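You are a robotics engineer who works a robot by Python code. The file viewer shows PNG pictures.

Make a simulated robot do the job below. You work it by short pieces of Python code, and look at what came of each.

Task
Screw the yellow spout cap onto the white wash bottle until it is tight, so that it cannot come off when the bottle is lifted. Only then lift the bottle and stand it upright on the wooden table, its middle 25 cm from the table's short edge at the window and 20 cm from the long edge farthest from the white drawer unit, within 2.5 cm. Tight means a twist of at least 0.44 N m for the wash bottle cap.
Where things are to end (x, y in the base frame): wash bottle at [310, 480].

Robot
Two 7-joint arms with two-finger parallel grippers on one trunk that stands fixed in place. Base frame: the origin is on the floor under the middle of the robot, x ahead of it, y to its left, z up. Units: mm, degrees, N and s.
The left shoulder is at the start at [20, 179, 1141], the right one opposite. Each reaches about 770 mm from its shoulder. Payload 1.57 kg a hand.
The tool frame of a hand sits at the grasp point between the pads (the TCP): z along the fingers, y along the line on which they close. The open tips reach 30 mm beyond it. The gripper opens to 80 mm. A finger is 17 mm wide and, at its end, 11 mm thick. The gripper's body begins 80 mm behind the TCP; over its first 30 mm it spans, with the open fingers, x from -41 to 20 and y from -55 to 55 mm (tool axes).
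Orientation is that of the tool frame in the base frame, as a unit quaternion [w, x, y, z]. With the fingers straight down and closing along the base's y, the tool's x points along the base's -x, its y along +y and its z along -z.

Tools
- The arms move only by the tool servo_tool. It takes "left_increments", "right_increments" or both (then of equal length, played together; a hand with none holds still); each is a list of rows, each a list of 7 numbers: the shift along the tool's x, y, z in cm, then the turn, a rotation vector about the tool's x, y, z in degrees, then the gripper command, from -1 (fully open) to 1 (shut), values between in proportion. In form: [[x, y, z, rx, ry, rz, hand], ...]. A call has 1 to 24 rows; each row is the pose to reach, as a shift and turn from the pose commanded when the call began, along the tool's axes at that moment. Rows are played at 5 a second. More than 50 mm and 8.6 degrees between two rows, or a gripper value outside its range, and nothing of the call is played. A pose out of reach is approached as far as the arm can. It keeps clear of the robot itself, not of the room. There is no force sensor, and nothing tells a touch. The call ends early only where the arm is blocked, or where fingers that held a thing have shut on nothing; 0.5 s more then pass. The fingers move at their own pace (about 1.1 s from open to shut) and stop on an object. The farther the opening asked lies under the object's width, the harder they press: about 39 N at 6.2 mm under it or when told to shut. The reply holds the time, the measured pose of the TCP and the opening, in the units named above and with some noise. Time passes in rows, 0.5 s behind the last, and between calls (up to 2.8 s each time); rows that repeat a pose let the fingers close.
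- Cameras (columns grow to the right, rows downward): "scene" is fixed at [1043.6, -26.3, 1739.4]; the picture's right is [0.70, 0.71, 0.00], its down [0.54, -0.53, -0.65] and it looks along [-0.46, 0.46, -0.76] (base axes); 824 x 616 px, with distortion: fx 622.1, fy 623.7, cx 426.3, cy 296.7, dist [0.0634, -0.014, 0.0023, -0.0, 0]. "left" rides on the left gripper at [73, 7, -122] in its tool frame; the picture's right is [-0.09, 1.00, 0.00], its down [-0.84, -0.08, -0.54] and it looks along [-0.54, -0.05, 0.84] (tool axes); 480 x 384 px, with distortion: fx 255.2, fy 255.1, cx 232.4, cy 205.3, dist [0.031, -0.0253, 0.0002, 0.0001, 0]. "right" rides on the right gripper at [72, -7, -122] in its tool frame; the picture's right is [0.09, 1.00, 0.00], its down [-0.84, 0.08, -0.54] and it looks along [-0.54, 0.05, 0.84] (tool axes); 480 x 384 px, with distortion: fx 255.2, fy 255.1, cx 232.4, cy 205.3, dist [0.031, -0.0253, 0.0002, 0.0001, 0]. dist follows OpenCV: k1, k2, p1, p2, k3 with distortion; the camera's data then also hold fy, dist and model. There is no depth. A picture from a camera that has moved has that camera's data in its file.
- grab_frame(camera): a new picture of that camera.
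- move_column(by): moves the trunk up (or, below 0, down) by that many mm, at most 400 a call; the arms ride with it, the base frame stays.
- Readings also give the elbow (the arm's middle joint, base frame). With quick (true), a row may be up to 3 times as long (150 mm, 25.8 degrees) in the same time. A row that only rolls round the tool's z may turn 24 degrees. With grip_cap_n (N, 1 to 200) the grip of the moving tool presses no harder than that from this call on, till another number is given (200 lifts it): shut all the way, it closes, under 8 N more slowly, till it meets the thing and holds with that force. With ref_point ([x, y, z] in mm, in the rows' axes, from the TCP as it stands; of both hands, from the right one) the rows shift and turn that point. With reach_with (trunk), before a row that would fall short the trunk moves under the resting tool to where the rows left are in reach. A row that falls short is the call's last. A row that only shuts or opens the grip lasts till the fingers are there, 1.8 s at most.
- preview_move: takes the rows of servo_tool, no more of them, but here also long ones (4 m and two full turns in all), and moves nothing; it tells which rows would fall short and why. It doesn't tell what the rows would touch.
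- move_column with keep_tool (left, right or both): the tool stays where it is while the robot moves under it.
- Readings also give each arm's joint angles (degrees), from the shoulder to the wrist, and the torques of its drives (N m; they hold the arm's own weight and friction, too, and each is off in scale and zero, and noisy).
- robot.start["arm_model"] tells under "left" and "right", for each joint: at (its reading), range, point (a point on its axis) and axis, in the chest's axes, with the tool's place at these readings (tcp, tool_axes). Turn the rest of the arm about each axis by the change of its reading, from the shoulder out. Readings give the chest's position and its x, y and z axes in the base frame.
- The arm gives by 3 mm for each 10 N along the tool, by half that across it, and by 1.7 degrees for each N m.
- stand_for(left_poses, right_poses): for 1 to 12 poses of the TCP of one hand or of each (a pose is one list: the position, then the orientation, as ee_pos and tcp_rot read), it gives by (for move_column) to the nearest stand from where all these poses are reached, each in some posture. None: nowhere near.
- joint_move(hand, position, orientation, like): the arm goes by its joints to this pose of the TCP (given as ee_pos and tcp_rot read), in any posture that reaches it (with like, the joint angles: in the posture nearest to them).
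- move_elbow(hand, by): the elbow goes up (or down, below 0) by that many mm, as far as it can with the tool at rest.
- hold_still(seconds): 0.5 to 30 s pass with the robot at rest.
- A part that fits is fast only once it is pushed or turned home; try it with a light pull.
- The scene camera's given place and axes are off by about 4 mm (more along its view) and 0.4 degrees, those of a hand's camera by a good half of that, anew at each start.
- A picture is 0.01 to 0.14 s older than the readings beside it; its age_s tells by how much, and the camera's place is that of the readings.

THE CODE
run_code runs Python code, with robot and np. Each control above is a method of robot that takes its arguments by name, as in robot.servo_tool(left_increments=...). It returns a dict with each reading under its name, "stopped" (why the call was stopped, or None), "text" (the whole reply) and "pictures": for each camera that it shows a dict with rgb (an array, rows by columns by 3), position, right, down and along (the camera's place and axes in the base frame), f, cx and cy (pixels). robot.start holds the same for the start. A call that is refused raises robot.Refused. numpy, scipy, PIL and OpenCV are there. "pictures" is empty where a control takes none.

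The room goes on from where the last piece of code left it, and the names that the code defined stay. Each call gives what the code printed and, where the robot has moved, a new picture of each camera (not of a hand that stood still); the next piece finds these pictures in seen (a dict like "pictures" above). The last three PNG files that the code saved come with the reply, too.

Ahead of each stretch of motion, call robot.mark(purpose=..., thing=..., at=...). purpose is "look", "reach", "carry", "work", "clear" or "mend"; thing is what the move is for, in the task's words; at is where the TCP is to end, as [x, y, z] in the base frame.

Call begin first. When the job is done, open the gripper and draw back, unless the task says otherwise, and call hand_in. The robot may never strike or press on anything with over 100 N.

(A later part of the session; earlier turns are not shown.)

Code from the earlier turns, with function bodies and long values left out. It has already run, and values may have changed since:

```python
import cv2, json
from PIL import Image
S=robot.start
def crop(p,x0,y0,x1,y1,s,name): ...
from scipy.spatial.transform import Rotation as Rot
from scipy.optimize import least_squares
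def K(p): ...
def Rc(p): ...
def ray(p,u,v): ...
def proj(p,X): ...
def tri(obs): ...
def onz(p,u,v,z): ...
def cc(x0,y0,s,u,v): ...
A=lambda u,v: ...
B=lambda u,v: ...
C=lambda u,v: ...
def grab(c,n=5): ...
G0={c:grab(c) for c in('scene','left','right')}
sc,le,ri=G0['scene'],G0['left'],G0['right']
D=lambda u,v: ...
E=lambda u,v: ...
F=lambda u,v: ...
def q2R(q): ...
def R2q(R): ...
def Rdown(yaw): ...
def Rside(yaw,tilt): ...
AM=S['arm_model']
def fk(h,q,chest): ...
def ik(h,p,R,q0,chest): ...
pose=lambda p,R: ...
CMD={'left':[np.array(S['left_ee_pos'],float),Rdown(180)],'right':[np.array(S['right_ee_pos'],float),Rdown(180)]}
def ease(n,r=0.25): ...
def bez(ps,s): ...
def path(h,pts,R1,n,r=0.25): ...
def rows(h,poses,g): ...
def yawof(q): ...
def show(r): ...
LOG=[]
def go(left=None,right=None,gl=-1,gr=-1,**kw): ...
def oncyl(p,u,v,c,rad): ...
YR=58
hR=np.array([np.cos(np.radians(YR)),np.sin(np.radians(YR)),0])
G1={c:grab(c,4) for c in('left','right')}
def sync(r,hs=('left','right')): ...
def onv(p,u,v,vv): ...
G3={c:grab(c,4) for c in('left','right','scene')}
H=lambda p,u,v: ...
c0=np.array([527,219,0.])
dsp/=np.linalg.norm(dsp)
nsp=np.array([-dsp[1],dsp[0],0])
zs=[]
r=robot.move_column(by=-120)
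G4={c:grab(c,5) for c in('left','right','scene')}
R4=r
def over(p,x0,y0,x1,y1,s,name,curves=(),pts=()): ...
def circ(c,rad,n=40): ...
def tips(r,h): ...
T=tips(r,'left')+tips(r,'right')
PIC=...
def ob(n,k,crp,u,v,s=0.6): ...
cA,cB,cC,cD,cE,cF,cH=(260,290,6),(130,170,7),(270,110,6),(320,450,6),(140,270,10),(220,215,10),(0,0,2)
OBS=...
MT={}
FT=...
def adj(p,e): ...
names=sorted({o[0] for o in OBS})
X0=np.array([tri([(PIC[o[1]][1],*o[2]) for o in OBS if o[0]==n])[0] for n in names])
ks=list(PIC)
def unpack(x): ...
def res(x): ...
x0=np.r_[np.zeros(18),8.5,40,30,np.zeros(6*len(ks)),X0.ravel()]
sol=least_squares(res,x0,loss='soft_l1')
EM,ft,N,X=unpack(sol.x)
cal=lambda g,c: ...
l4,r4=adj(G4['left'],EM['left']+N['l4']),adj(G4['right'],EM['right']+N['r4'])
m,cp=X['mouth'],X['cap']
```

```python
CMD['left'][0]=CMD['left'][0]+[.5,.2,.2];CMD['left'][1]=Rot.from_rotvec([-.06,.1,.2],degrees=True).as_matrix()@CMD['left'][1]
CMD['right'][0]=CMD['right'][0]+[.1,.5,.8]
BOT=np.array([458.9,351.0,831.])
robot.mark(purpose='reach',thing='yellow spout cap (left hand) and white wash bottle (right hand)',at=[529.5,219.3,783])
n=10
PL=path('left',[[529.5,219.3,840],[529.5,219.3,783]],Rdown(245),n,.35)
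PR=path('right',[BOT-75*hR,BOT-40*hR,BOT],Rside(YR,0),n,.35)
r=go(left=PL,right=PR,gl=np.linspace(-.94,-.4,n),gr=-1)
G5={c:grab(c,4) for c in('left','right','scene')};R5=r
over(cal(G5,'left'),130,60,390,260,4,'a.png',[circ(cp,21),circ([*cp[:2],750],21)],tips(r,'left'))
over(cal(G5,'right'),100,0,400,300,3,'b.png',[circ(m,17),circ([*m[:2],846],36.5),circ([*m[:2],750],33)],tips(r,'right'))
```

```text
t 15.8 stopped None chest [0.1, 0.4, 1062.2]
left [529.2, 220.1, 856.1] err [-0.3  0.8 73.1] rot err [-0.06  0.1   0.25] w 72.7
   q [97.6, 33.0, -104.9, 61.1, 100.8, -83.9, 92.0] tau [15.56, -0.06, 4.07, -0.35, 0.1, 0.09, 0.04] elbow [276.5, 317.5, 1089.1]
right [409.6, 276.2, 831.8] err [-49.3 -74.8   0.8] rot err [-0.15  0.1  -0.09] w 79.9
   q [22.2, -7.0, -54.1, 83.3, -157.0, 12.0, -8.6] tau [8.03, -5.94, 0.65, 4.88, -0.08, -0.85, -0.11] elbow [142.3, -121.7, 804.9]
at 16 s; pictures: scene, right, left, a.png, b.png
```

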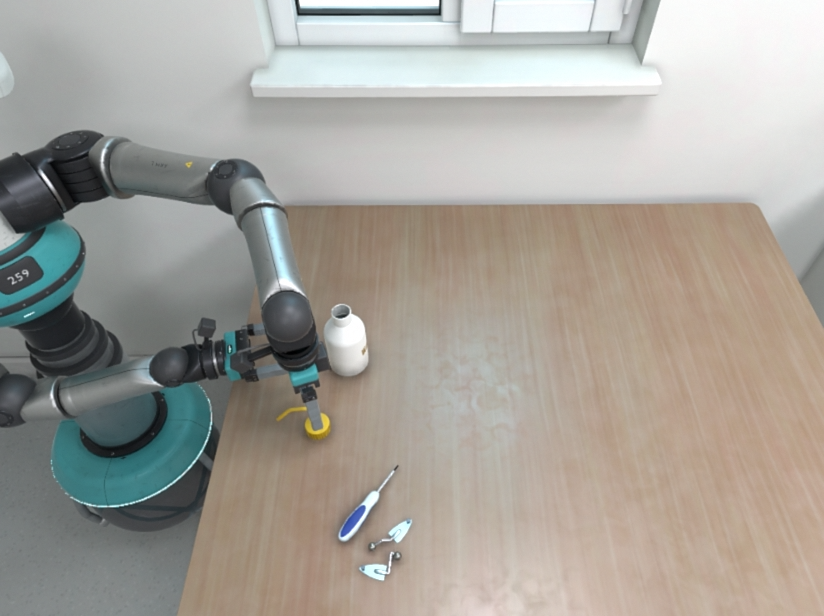

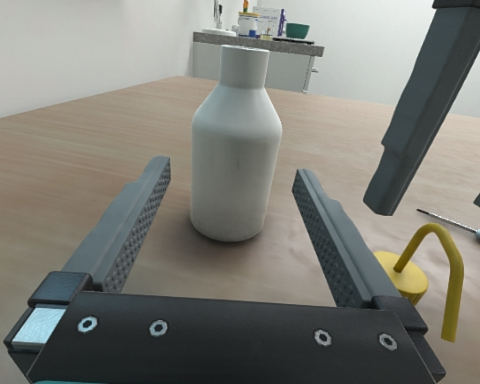

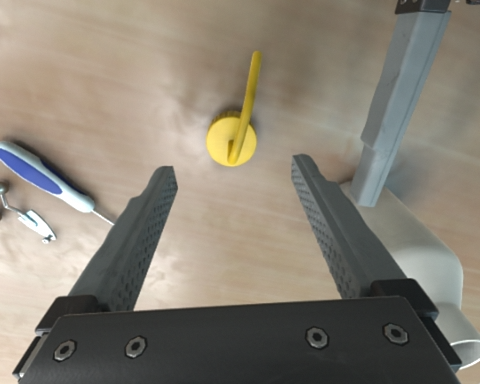

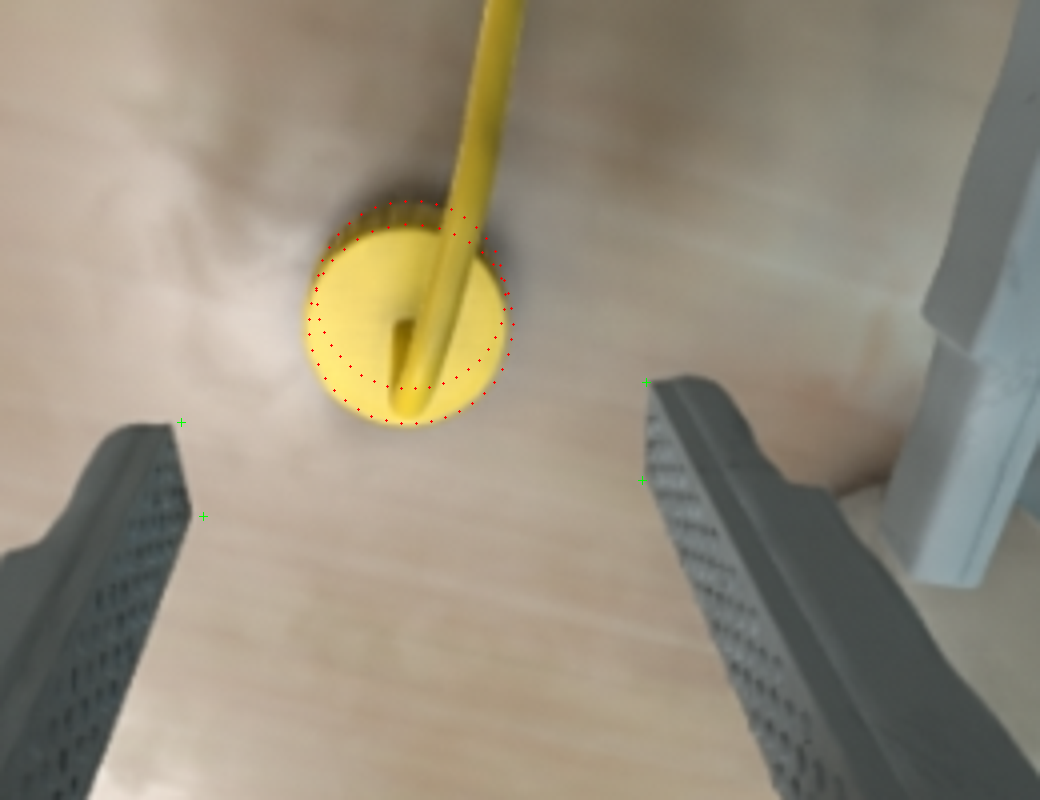

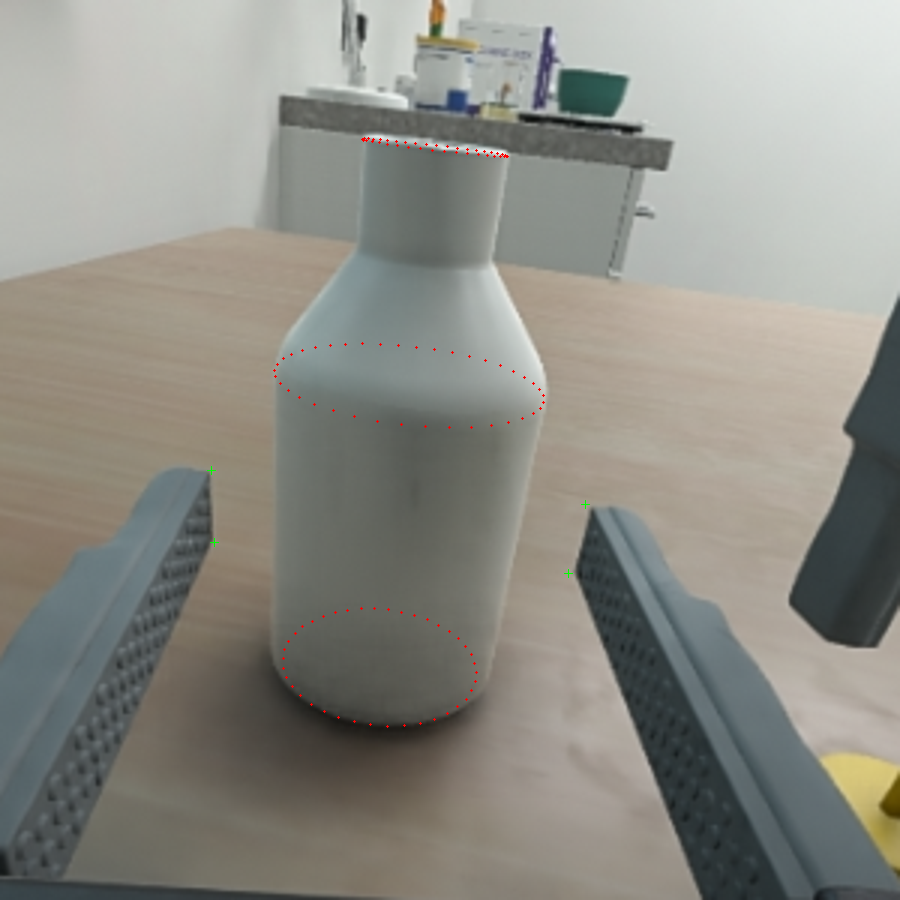

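```python
print(r['text'])
print([p.round(1) for p,_ in PL[:4]],[p.round(1) for p,_ in PR[:4]])
PLold,PRold=PL,PR
CMD['left']=list(PL[2]);sync(r,['right'])
PL=path('left',[[529.5,219.3,783]],Rdown(245),8,.35)
PR=path('right',[BOT-75*hR,BOT-40*hR,BOT],Rside(YR,0),n,.35)
print('L:',robot.preview_move(left_increments=rows('left',PL,-.5))['text'])
print('R:',robot.preview_move(right_increments=rows('right',PR,-1))['text'])
```

```text
t: 15.8
left_ee_pos: [529.2, 220.1, 856.1]
left_tcp_rot: [-0.001, -0.539, 0.842, 0.0]
left_gripper_width: 72.7
left_joint angles: [97.6, 33.0, -104.9, 61.1, 100.8, -83.9, 92.0]
left_joint torques: [15.56, -0.06, 4.07, -0.35, 0.1, 0.09, 0.04]
left_elbow: [276.5, 317.5, 1089.1]
right_ee_pos: [409.6, 276.2, 831.8]
right_tcp_rot: [-0.342, 0.62, 0.343, 0.618]
right_gripper_width: 79.9
right_joint angles: [22.2, -7.0, -54.1, 83.3, -157.0, 12.0, -8.6]
right_joint torques: [8.03, -5.94, 0.65, 4.88, -0.08, -0.85, -0.11]
right_elbow: [142.3, -121.7, 804.9]
right hand out of reach, approached as far as the arm can: row 3 (row 3: the arm would meet the robot's body; short by 9.0 mm and 0.0 degrees)
left joints allow a turn about the tool's z of: [260.0, -80.0]
right joints allow a turn about the tool's z of: [0.0, -170.0]
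trunk travel left (down, up): [-116.0, 454.0]
chest position: [0.1, 0.4, 1062.2]
chest axes: [[1.0, 0.0, 0.0001], [0.0, 1.0, 0.0], [-0.0001, 0.0, 1.0]]
[array([527.6, 219.2, 869.5]), array([527.9, 219.2, 864.7]), array([528.3, 219.2, 856.6]), array([528.7, 219.3, 845.7])] [array([408. , 272.5, 832. ]), array([410.8, 276.5, 831.8]), array([415.7, 283.4, 831.5]), array([422.3, 293.3, 831.3])]
L: every row is in reach
R: right hand would fall short: row 3, 4, 5, 6, 7, 8, 9, 10 (row 3: the arm would meet the robot's body; short by 7.0 mm and 0.0 degrees; another posture of the arm reaches the last pose; with reach_with the robot looks for a place from which the rows are in reach)
at 16 s; pictures: scene
```

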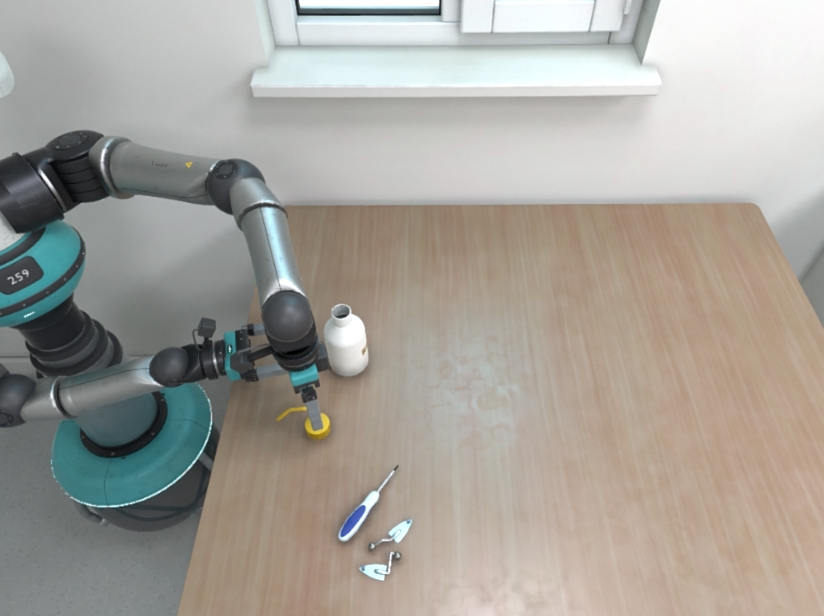

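```python
ch=np.array(r['chest position']);qr0=np.array(r['right_joint angles'])
def ike(h,p,R,q0,chest,ez):
    lo,hi=np.array(AM[h]['range']).T
    def f(q):
        a,b,pts,_=fk(h,q,chest);return np.r_[a-p,Rot.from_matrix(b@R.T).as_rotvec()*300,0.002*(q-q0),.2*(pts[3][2]-ez)]
    s=least_squares(f,np.clip(q0,lo+.1,hi-.1),bounds=(lo,hi));return s.x,np.linalg.norm(s.fun[:6])
for yw,tl in[(58,0),(58,8),(58,-5),(65,0),(70,0),(75,0),(70,8),(50,0)]:
    PRt=path('right',[BOT-75*hR,BOT-40*hR,BOT],Rside(yw,tl),n,.35)
    print(yw,tl,robot.preview_move(right_increments=rows('right',PRt,-1))['text'][:150])
for yw in(58,70):
  for ez in(830,870,910):
    q=qr0
    for e_ in np.linspace(805,ez,4): q,e=ike('right',CMD['right'][0],CMD['right'][1],q,ch,e_)
    print(yw,ez,q.round())
    PRt=path('right',[BOT-75*hR,BOT-40*hR,BOT],Rside(yw,0),n,.35)
    for i,(p_,R_) in enumerate(PRt):
        q,e=ike('right',p_,R_,q,ch,ez+ (max(ez,885)-ez)*(i+1)/n)
        if i%3==0: print('    ',q.round(),round(e,1),fk('right',q,ch)[2][3].round())
```

```text
58 0 right hand would fall short: row 3, 4, 5, 6, 7, 8, 9, 10 (row 3: the arm would meet the robot's body; short by 7.0 mm and 0.0 degrees; another posture
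58 8 right hand would fall short: row 3, 4, 5, 6, 7, 8, 9, 10 (row 3: the arm would meet the robot's body; short by 10.0 mm and 1.0 degrees; another postur
58 -5 right hand would fall short: row 3, 4, 5, 6, 7, 8, 9, 10 (row 3: the arm would meet the robot's body; short by 7.0 mm and 1.0 degrees; the last pose i
65 0 right hand would fall short: row 9 (row 9: the arm would meet the robot's body; short by 6.0 mm and 0.0 degrees; another posture of the arm reaches th
70 0 every row is in reach
75 0 every row is in reach
70 8 every row is in reach
50 0 right hand would fall short: row 2, 3, 4, 5, 6, 7, 8, 9, 10 (row 2: the arm would meet the robot's body; short by 5.0 mm and 1.0 degrees; another post
58 830 [  24.   -6.  -56.   84. -164.   12.    1.]
     [  24.   -6.  -56.   83. -164.   12.    1.] 0.9 [ 151. -125.  806.]
     [  27.   -9.  -57.   76. -164.    9.    2.] 1.2 [ 164. -109.  817.]
     [  34.  -17.  -58.   61. -164.    3.    5.] 1.0 [185. -72. 845.]
     [ 47. -19. -75.  49. -94. -10. -45.] 0.0 [220. -59. 885.]
58 870 [  24.   -6.  -57.   83. -164.   12.    1.]
     [  25.   -6.  -57.   83. -164.   11.    1.] 2.1 [ 153. -126.  807.]
     [  28.   -9.  -57.   76. -164.    9.    2.] 2.0 [ 166. -109.  818.]
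     [  34.  -17.  -58.   61. -164.    3.    5.] 1.5 [186. -72. 846.]
     [ 47. -19. -75.  49. -94. -10. -45.] 0.0 [220. -59. 885.]
58 910 [  25.   -5.  -57.   83. -164.   11.    2.]
     [  25.   -6.  -57.   83. -164.   11.    2.] 3.3 [ 156. -126.  808.]
     [  28.   -9.  -58.   76. -164.    9.    3.] 3.2 [ 167. -109.  819.]
     [  35.  -17.  -59.   60. -164.    2.    5.] 2.7 [187. -72. 847.]
     [ 56. -18. -92.  49. -77. -19. -42.] 0.0 [241. -63. 910.]
70 830 [  24.   -6.  -56.   84. -164.   12.    1.]
     [  25.   -6.  -57.   83. -164.   11.    2.] 0.9 [ 154. -127.  808.]
     [  35.   -5.  -65.   75. -164.    5.   13.] 0.8 [ 194. -127.  833.]
     [  48.  -11.  -75.   56. -164.   -6.   27.] 0.5 [232. -95. 879.]
     [  54.  -19.  -81.   40. -164.  -16.   35.] 1.2 [239. -60. 909.]
70 870 [  24.   -6.  -57.   83. -164.   12.    1.]
     [  25.   -5.  -57.   83. -164.   11.    3.] 2.1 [ 157. -128.  809.]
     [  35.   -5.  -65.   75. -164.    5.   13.] 1.8 [ 195. -127.  834.]
     [  48.  -11.  -76.   56. -160.   -7.   24.] 0.0 [234. -95. 881.]
     [  54.  -19.  -81.   40. -164.  -16.   35.] 1.2 [239. -60. 909.]
70 910 [  25.   -5.  -57.   83. -164.   11.    2.]
     [  26.   -5.  -58.   83. -164.   11.    3.] 3.4 [ 159. -128.  810.]
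     [  36.   -5.  -65.   74. -164.    5.   14.] 3.3 [ 197. -128.  835.]
     [  57.  -10.  -92.   56. -105.  -14.  -13.] 0.0 [257. -99. 910.]
     [  54.  -19.  -82.   39. -164.  -17.   36.] 0.0 [239. -58. 910.]
at 16 s; pictures: scene
```

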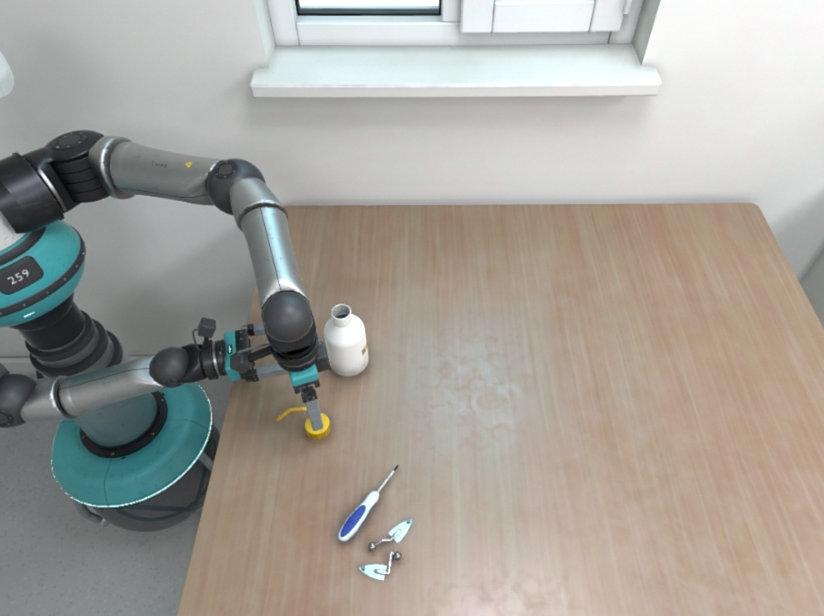

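```python
robot.mark(purpose='reach',thing='yellow spout cap',at=[529.6,219.2,783])
PL=path('left',[[529.6,219.2,783]],Rdown(245),8,.35)
r=go(left=PL,gl=np.linspace(-.75,-.35,8))
G5={c:grab(c,4) for c in('left','right')};R5=r
over(cal(G5,'left'),150,90,320,230,6,'a.png',[circ(cp,21),circ([*cp[:2],750],21)],tips(r,'left'))
over(cal(G5,'right'),330,170,480,340,5,'b.png',[circ(cp,21)],tips(r,'left'))
```

```text
t 17.6 stopped None chest [0.2, 0.4, 1062.2]
left [531.2, 219.9, 782.3] err [ 1.6  0.7 -0.7] rot err [ 0.25  0.03 -0.  ] w 54.6
   q [89.0, 31.4, -104.9, 58.1, 97.3, -76.7, 90.8] tau [16.21, -0.07, 3.8, -0.16, 0.07, 0.07, 0.09] elbow [282.3, 306.3, 1049.4]
right [409.7, 276.2, 831.8] err [0.1 0.  0. ] rot err [ 0.07  0.04 -0.07] w 79.9
   q [22.2, -7.0, -54.1, 83.3, -157.0, 12.0, -8.6] tau [7.84, -5.62, 0.98, 5.11, 0.0, -0.86, -0.07] elbow [142.3, -121.7, 804.9]
at 18 s; pictures: scene, left, a.png, b.png
```

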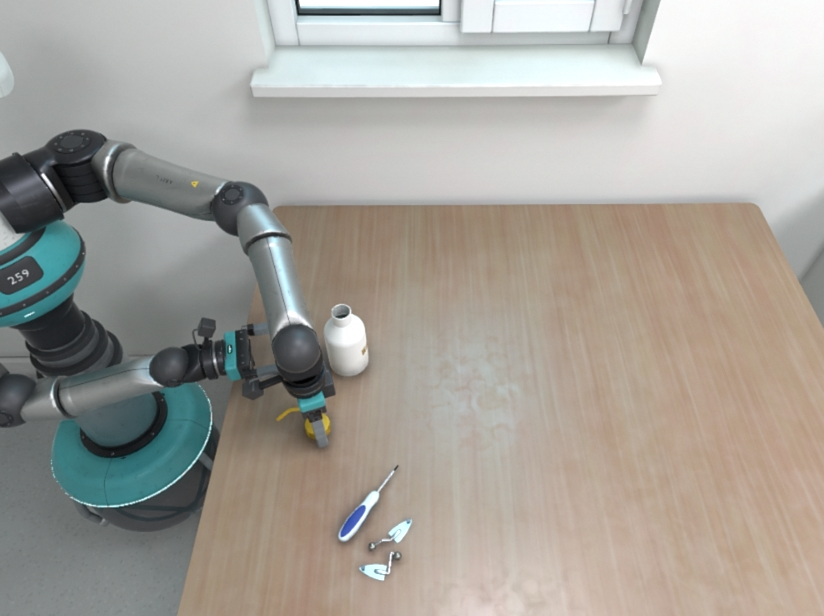

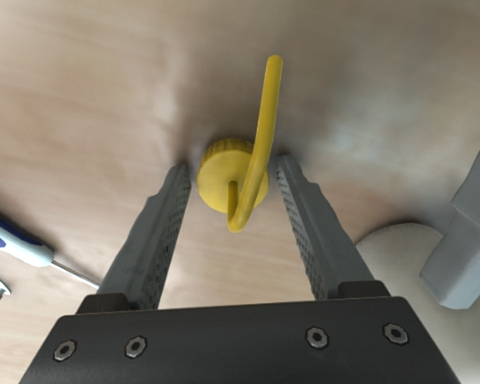

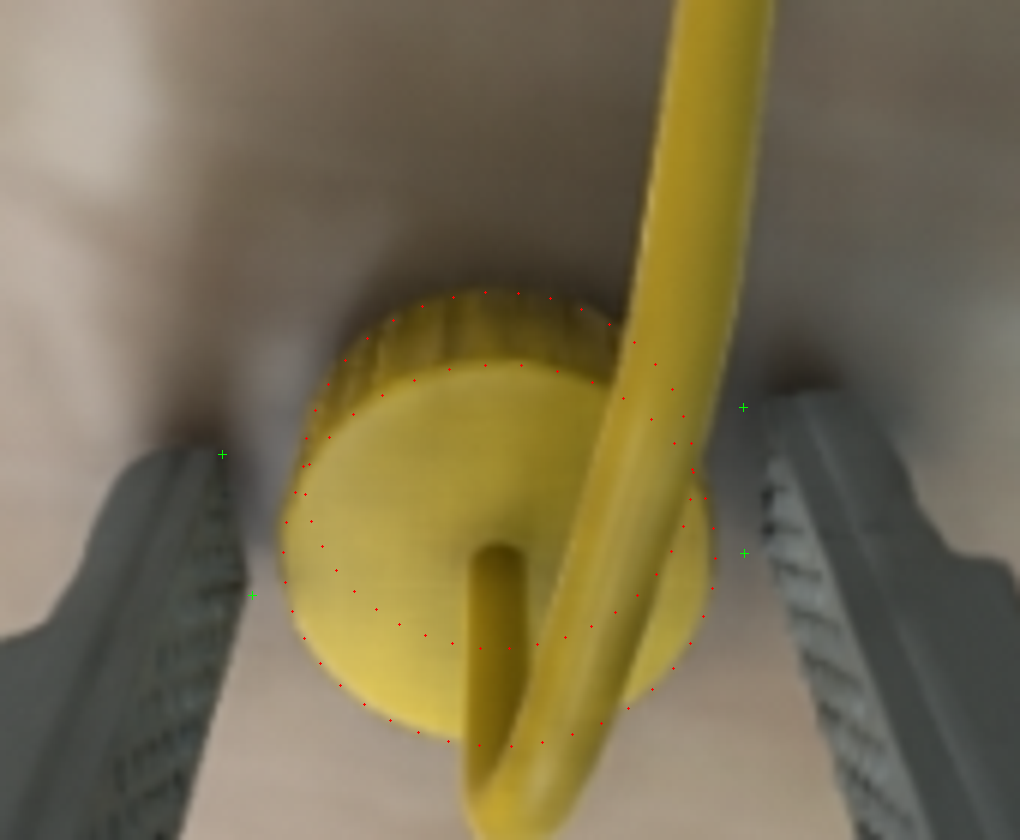

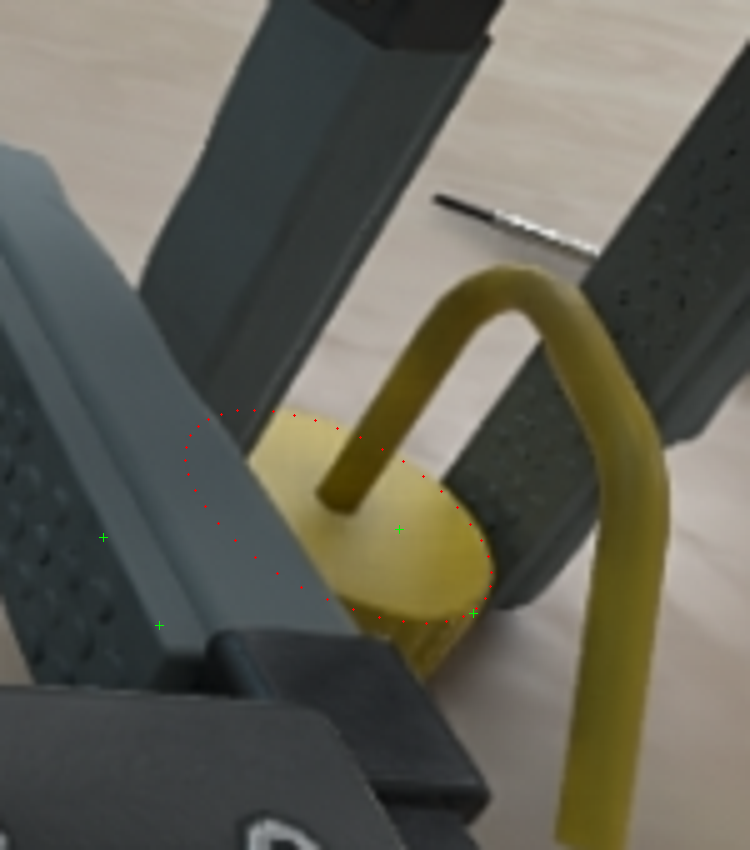

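```python
r=go(left=[tuple(CMD['left'])],gl=1)
G6={c:grab(c,4) for c in('left',)};R6=r
from scipy.ndimage import map_coordinates,gaussian_filter
def capfit(g,z=13.4,name=None):
    t=adj(MT['left'],EM['left']);t['rgb']=g['rgb'];im=g['rgb'];Y=(im[...,0]+im[...,1])/2-im[...,2]*0.5
    Y=gaussian_filter(Y,.6);pts=[]
    for a in np.radians(np.r_[-60:20:5,-170:-115:5,125:150:5]):
        rr=np.linspace(17,25,81);uv=proj(t,np.c_[rr*np.cos(a),rr*np.sin(a),0*rr+z]);v=map_coordinates(Y,uv[:,::-1].T,order=3)
        i=np.argmin(np.gradient(v));pts.append([rr[i]*np.cos(a),rr[i]*np.sin(a),z])
    pts=np.array(pts);s=least_squares(lambda x:np.linalg.norm(pts[:,:2]-x[:2],axis=1)-x[2],[0,0,21],loss='soft_l1',f_scale=.2)
    if name: over(t,170,110,300,230,7,name,[circ([*s.x[:2],z],s.x[2])],list(pts)+[[a*8.1,b*21.3,29.4] for a in(1,-1) for b in(1,-1)])
    return s.x
print('before',capfit(G5['left']),'after',capfit(G6['left'],name='a.png'))
def hv(y): return np.array([np.cos(np.radians(y)),np.sin(np.radians(y)),0])
def rin(yaw1,n,d1=0):
    p0=CMD['right'][0];d0=(BOT-p0)@hv(58);off=p0-(BOT-d0*hv(58));out=[]
    for s in ease(n,.35):
        y=58+(yaw1-58)*(1-(1-s)**1.6);out.append((BOT-(d0+(d1-d0)*s)*hv(y)+off*max(0,1-3*s),Rside(y,0)))
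    return out
for y in(68,70,72,74): print(y,robot.preview_move(right_increments=rows('right',rin(y,12),-1))['text'][:150])
PL=path('left',[[529.6,219.2,930],[529.6,219.2,975],[470,330,975],[459,351,958]],Rdown(322),20,.25)
print(robot.preview_move(left_increments=rows('left',PL,1))['text'])
for p_,_ in PL: print(p_.round(),np.linalg.norm(p_[:2]-BOT[:2]).round())
```

```text
t 18.7 stopped None chest [0.2, 0.4, 1062.2]
left [531.2, 219.8, 782.3] err [ 1.6  0.6 -0.7] rot err [ 0.19  0.12 -0.16] w 40.4
   q [89.0, 31.4, -104.9, 58.1, 97.3, -76.7, 90.8] tau [16.15, 0.07, 3.87, -0.43, 0.12, 0.02, 0.07] elbow [282.3, 306.3, 1049.4]
right [409.7, 276.1, 831.8] err [ 0.1 -0.1  0. ] rot err [-0.04  0.07  0.18] w 79.9
   q [22.2, -6.9, -54.1, 83.3, -156.9, 12.0, -8.6] tau [7.56, -5.18, 0.95, 4.79, 0.0, -0.86, -0.06] elbow [142.3, -121.7, 804.9]
before [ 0.25 -0.18 20.99] after [ 0.41 -0.48 21.18]
68 every row is in reach
70 every row is in reach
72 every row is in reach
74 every row is in reach
every row is in reach
[530. 219. 790.] 150.0
[530. 219. 803.] 150.0
[530. 219. 822.] 149.0
[529. 220. 846.] 149.0
[528. 222. 872.] 147.0
[527. 225. 894.] 143.0
[524. 230. 913.] 138.0
[520. 236. 929.] 130.0
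[516. 245. 941.] 120.0
[510. 255. 951.] 109.0
[504. 267. 958.] 95.0
[497. 280. 963.] 80.0
[489. 294. 966.] 64.0
[482. 309. 967.] 48.0
[474. 322. 966.] 33.0
[468. 334. 965.] 19.0
[464. 342. 962.] 10.0
[461. 347. 960.] 4.0
[460. 350. 959.] 1.0
[459. 351. 958.] 0.0
at 19 s; pictures: scene, right, left, a.png
```

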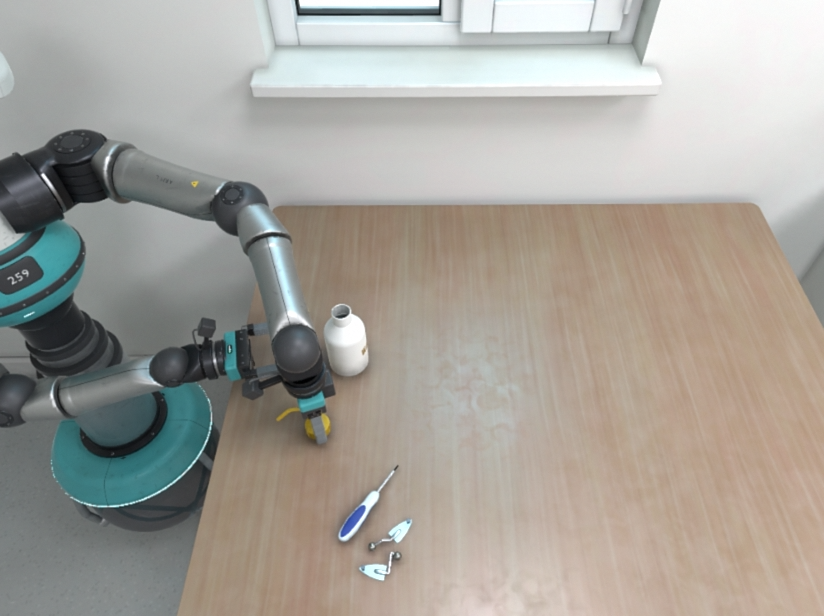

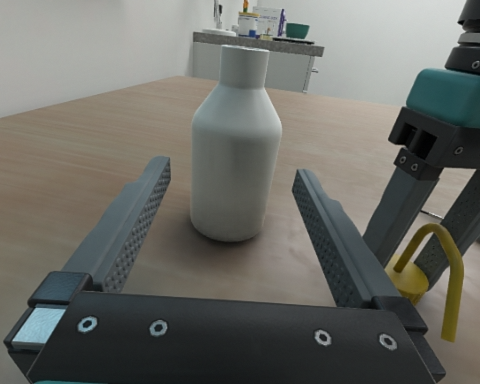

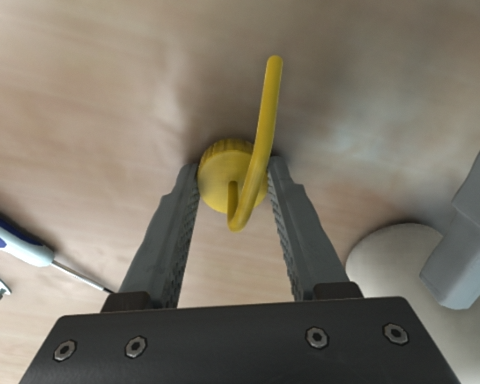

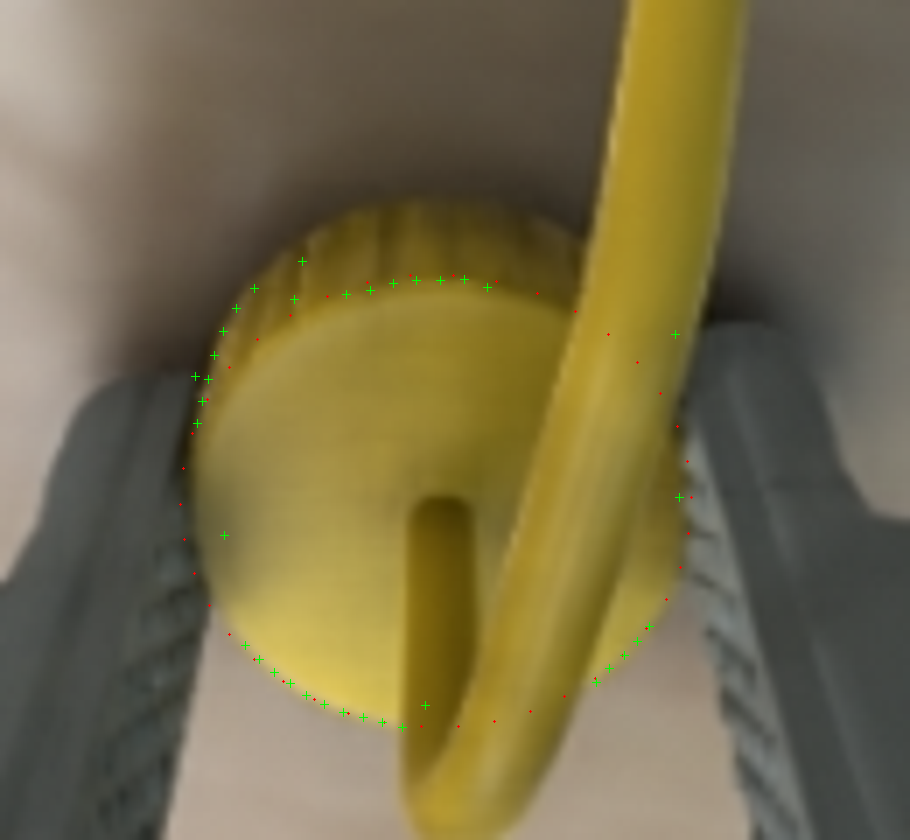

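```python
YR=72
PL=path('left',[[529.6,219.2,930],[529.6,219.2,975],[470,330,972],[459,351,952]],Rdown(322),20,.25)
PR=[tuple(CMD['right'])]*10+rin(YR,10,45)
t=robot.preview_move(left_increments=rows('left',PL,1),right_increments=rows('right',PR,-1))['text'];print(t)
t2=robot.preview_move(right_increments=rows('right',PR[10:]+[(BOT-d*hv(YR),Rside(YR,0)) for d in(35,25,15,5,0)],-1))['text'];print(t2)
if 'every row' in t and 'every row' in t2:
    robot.mark(purpose='carry',thing='yellow spout cap',at=[459,351,952])
    r=go(left=PL,right=PR,gl=1,gr=-1);print(r['text'].split('right_elbow')[1])
    G7={c:grab(c,4) for c in('left','right','scene')};R7=r
    over(cal(G7,'left'),150,60,320,230,6,'a.png',[circ(m,17),circ([*m[:2],846],36.5)])
    over(cal(G7,'right'),100,0,400,300,3,'b.png',[circ(m,17),circ([*m[:2],846],36.5),circ([*m[:2],750],33)],tips(r,'right'))
```

```text
every row is in reach
every row is in reach
t 23.1 stopped None chest [-0.1, -0.7, 1063.4]
left [459.5, 350.7, 951.0] err [ 0.5 -0.3 -1. ] rot err [0.25 0.03 0.19] w 40.4
   q [114.4, 54.9, -109.5, 73.7, 102.7, -94.8, 159.1] tau [12.92, -3.03, 4.61, -0.73, 0.09, 0.01, 0.07] elbow [194.5, 401.1, 1132.4]
right [446.4, 309.1, 830.4] err [ 1.41  0.9  -0.6 ] rot err [-0.08 -0.16 -0.12] w 79.9
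   q [59.4, -6.0, -94.0, 58.3, -126.7, -16.0, 9.8] tau [11.54, -3.02, 4.4, 1.48, 0.0, -0.75, -0.15] elbow [265.7, -120.9, 915.3]
: [265.7, -120.9, 915.3]
left joints allow a turn about the tool's z of: [330.0, -10.0]
right joints allow a turn about the tool's z of: [170.0, -200.0]
trunk travel left (down, up): [-116.0, 454.0]
chest position: [-0.1, -0.7, 1063.4]
chest axes: [[1.0, 0.0, 0.0], [0.0, 1.0, 0.0], [0.0, 0.0, 1.0]]
at 23 s; pictures: scene, right, left, a.png, b.png
```

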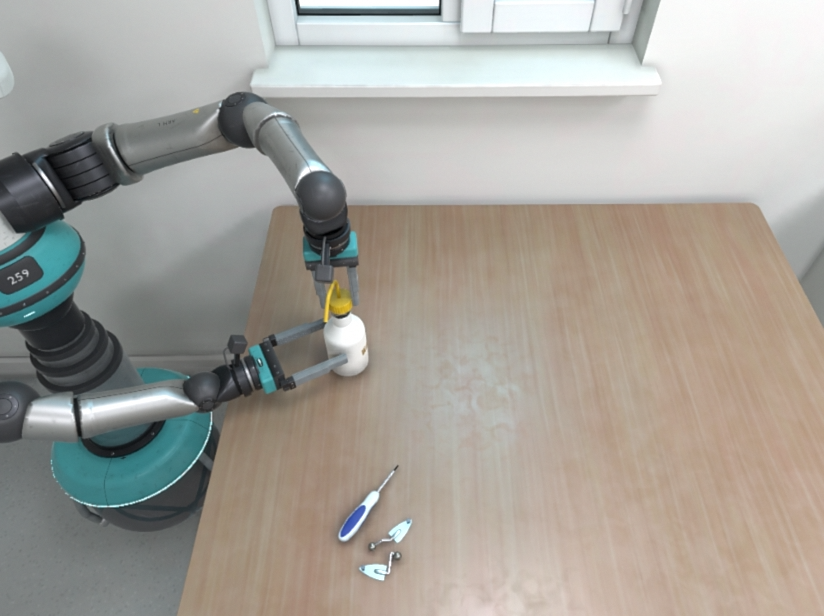

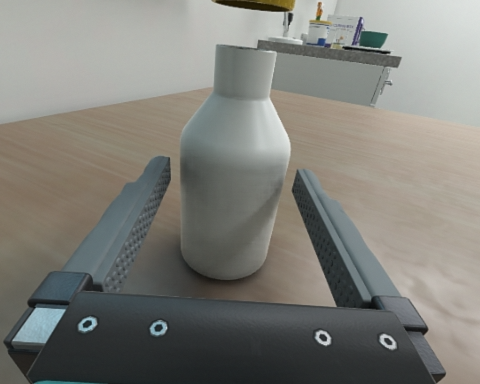

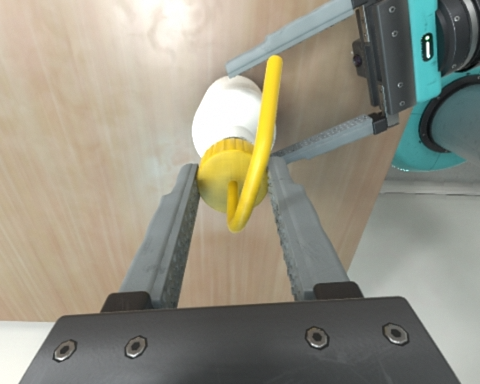

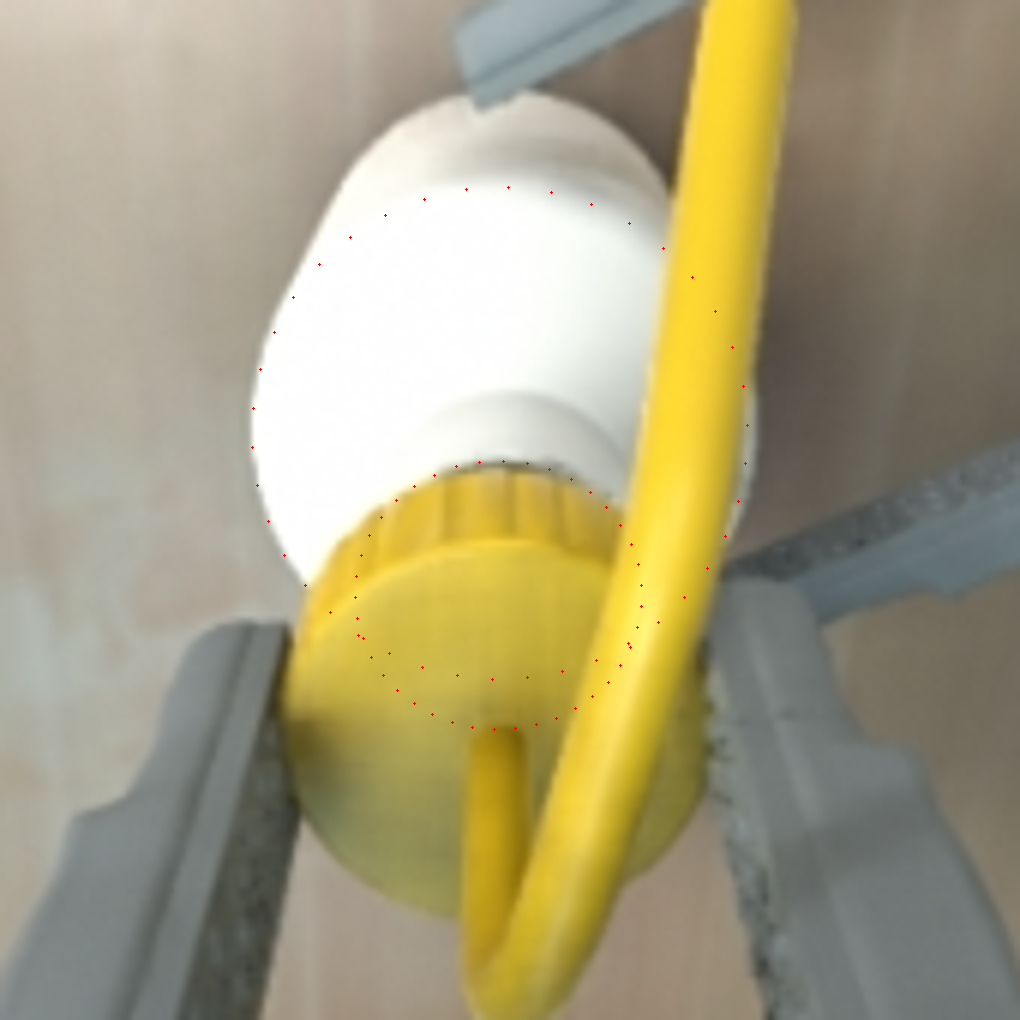

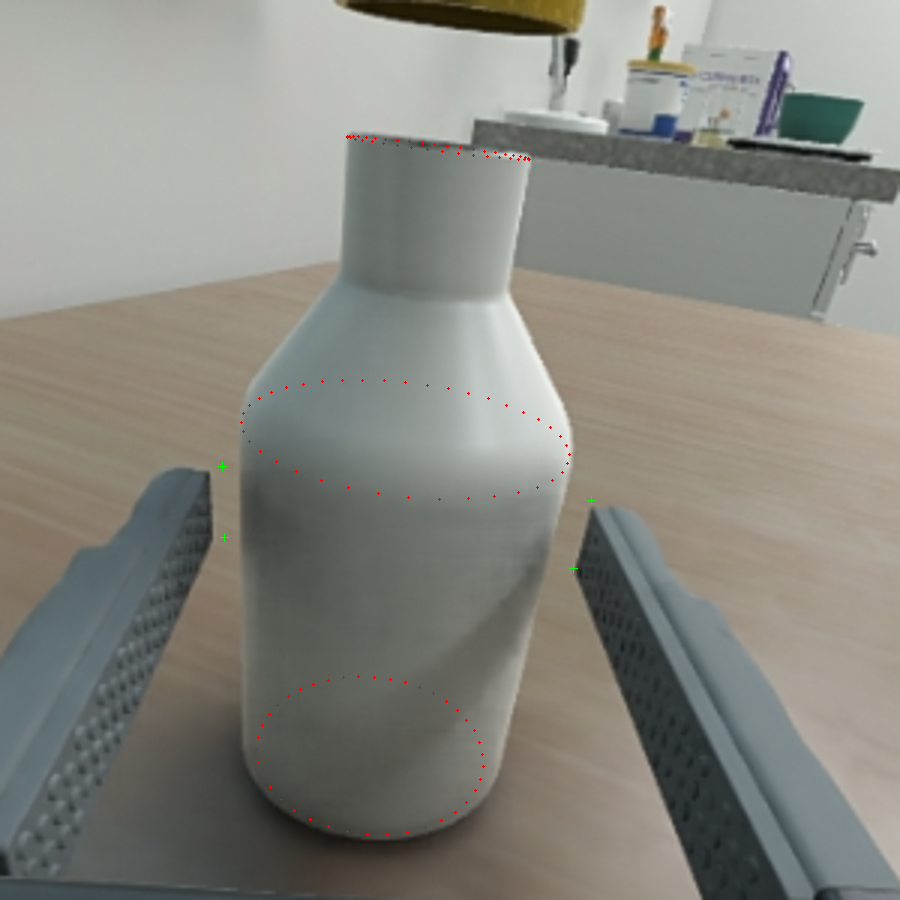

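```python
robot.mark(purpose='reach',thing='white wash bottle',at=BOT.tolist())
PR=path('right',[BOT],None,6,.4)
t=robot.preview_move(right_increments=rows('right',PR,-1))['text'];print(t)
if 'every row' in t:
    r=go(right=PR+[PR[-1]],gr=[-1]*6+[1],grip_cap_n=30);print(r['text'].split('right_elbow')[1])
    G8={c:grab(c,4) for c in('left','right','scene')};R8=r
    over(cal(G8,'left'),150,60,320,230,6,'a.png',[circ(m,17),circ([*m[:2],846],36.5),circ([*m[:2],876],17)])
    over(cal(G8,'right'),100,0,400,300,3,'b.png',[circ(m,17),circ([*m[:2],846],36.5),circ([*m[:2],750],33)],tips(r,'right'))
    over(cal(G8,'scene'),290,270,390,390,8,'c.png',[circ(m,17),circ([*m[:2],846],36.5),circ([*m[:2],750],33),circ([*m[:2],938.5],21)])
```

```text
every row is in reach
t 25.4 stopped None chest [-0.1, -0.7, 1063.4]
left [459.4, 350.7, 951.0] err [ 0.4 -0.3 -1. ] rot err [0.25 0.03 0.08] w 40.4
   q [114.4, 54.9, -109.5, 73.7, 102.8, -94.8, 159.0] tau [13.04, -3.22, 4.55, -0.73, 0.13, 0.04, 0.09] elbow [194.5, 401.1, 1132.4]
right [461.7, 350.4, 829.9] err [ 2.8 -0.6 -1.1] rot err [ 0.03 -0.18 -0.01] w 73.3
   q [63.4, -20.8, -104.7, 34.6, -128.1, -25.2, 24.5] tau [11.59, -4.04, 2.99, 0.37, 0.13, -0.75, -0.03] elbow [250.4, -48.2, 939.0]
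: [250.4, -48.2, 939.0]
right joints allow a turn about the tool's z of: [150.0, -110.0]
trunk travel left (down, up): [-116.0, 454.0]
chest position: [-0.1, -0.7, 1063.4]
chest axes: [[1.0, 0.0, 0.0], [0.0, 1.0, 0.0], [0.0, 0.0, 1.0]]
at 25 s; pictures: scene, right, a.png, b.png, c.png
```

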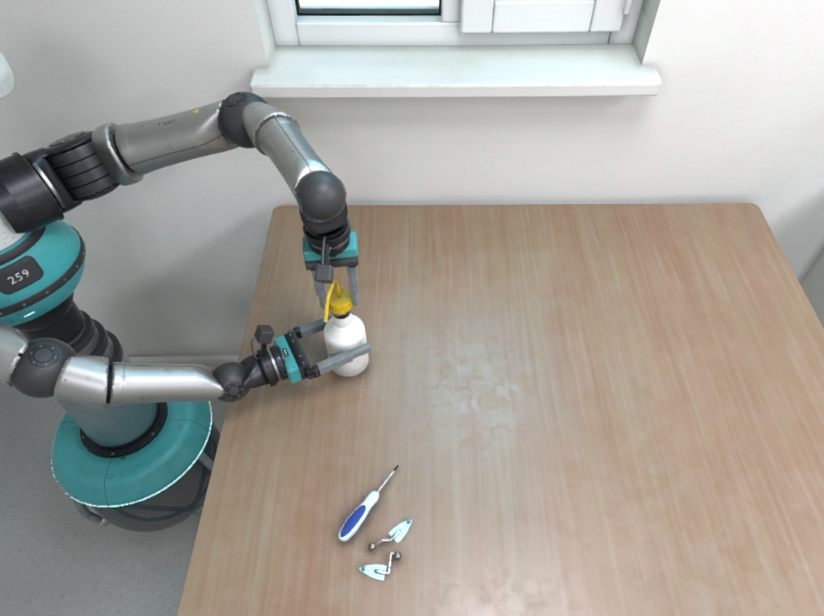

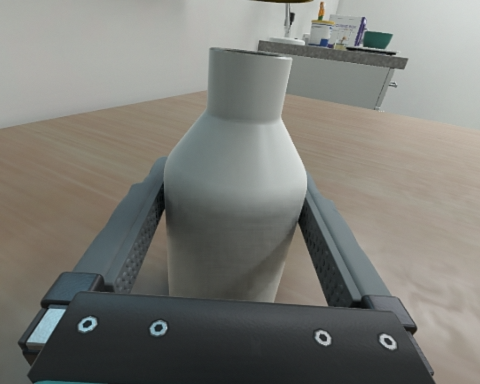

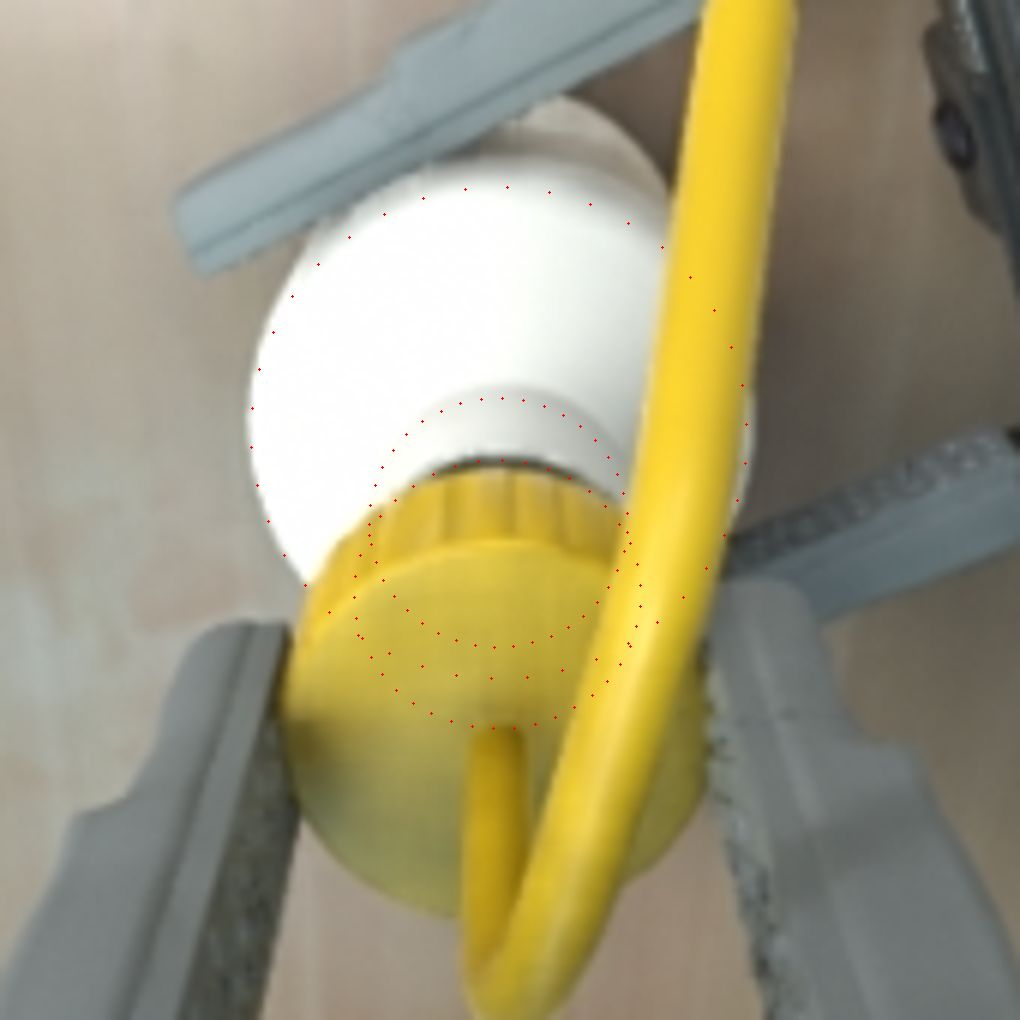

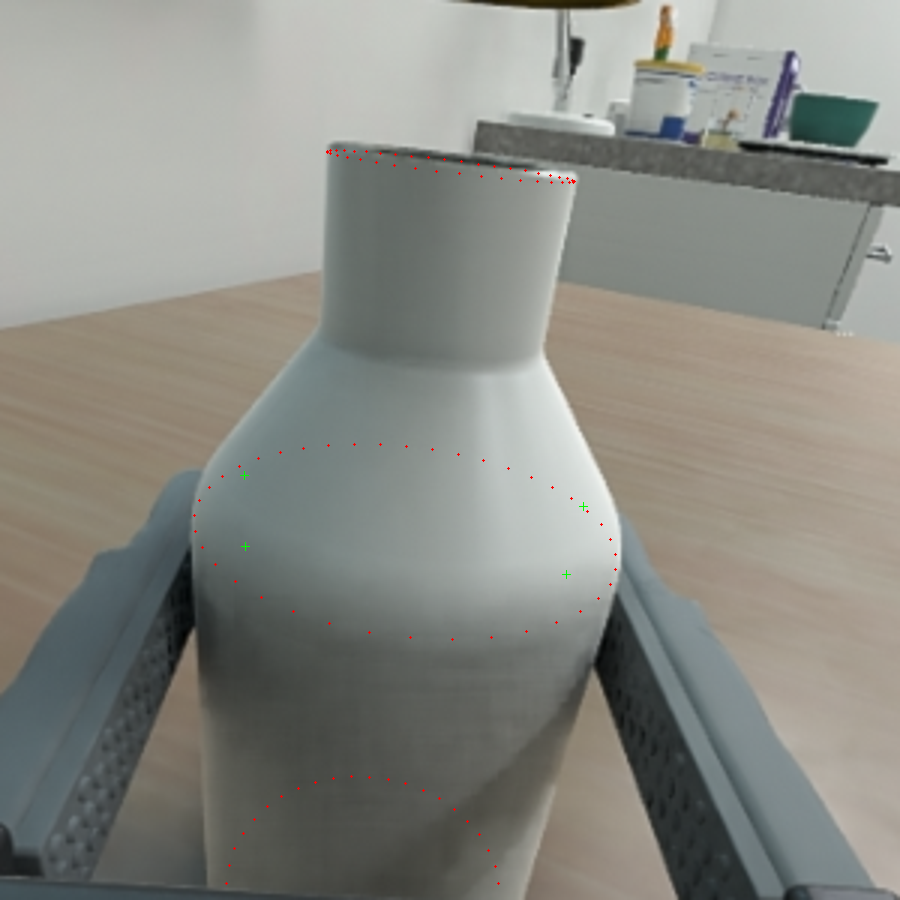

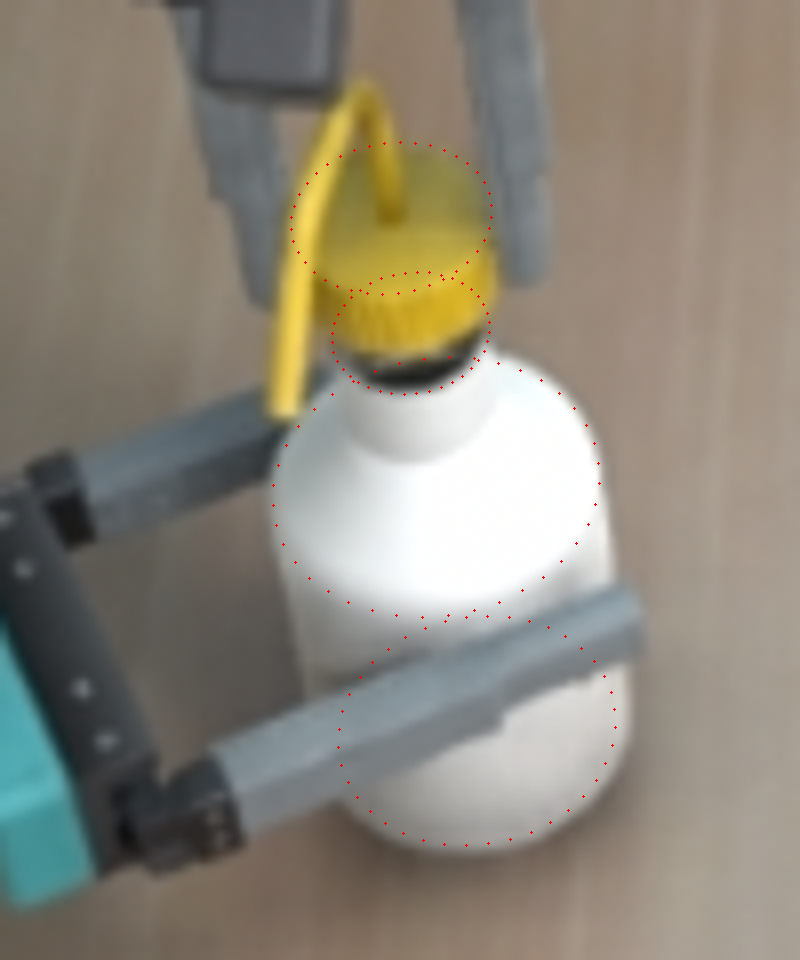

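```python
def lat(p,crp,uvs):
    h=hv(YR);l=np.array([h[1],-h[0],0]);out=[]
    for uv in uvs:
        o,d=ray(p,*cc(*crp,*uv));Xp=o+d*(h@(BOT-o))/(h@d);out.append([l@(Xp-BOT),Xp[2]])
    out=np.array(out);return 'centre %.2f width %.2f z %s'%(out[:,0].mean(),out[1,0]-out[0,0],out[:,1])
print('cap ',lat(cal(G7,'right'),(100,0,3),[(335,5),(580,27)]));print('neck',lat(cal(G7,'right'),(100,0,3),[(348,134),(531,156)]))
robot.mark(purpose='carry',thing='yellow spout cap',at=[459.4,350.8,939])
r=go(left=path('left',[[459.4,350.8,939]],None,3,.4),gl=1,grip_cap_n=200)
G9={c:grab(c,4) for c in('left','right','scene')};R9=r
over(cal(G9,'left'),150,60,320,230,6,'a.png',[circ([*r['left_ee_pos'][:2],847],37.3),circ([*r['left_ee_pos'][:2],876],17.3)])
over(cal(G9,'right'),180,0,330,130,7,'b.png')
```

```text
cap  centre 0.92 width 42.32 z [918.74 920.08]
neck centre 0.32 width 34.21 z [900.38 900.4 ]
t 26.3 stopped None chest [-0.1, -0.7, 1063.4]
left [460.6, 351.4, 940.0] err [1.2 0.6 1. ] rot err [0.25 0.03 0.08] w 40.4
   q [113.0, 55.4, -109.5, 74.6, 102.2, -93.3, 159.3] tau [13.01, -2.63, 4.66, -0.39, 0.08, 0.1, 0.11] elbow [195.4, 406.0, 1127.6]
right [461.7, 350.4, 829.9] err [ 2.8 -0.6 -1.1] rot err [-0.1  -0.27 -0.01] w 73.3
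   q [63.4, -20.8, -104.7, 34.6, -128.1, -25.2, 24.5] tau [11.58, -4.01, 2.57, -0.04, 0.11, -0.8, -0.1] elbow [251.7, -49.9, 937.2]
at 26 s; pictures: scene, left, a.png, b.png
```

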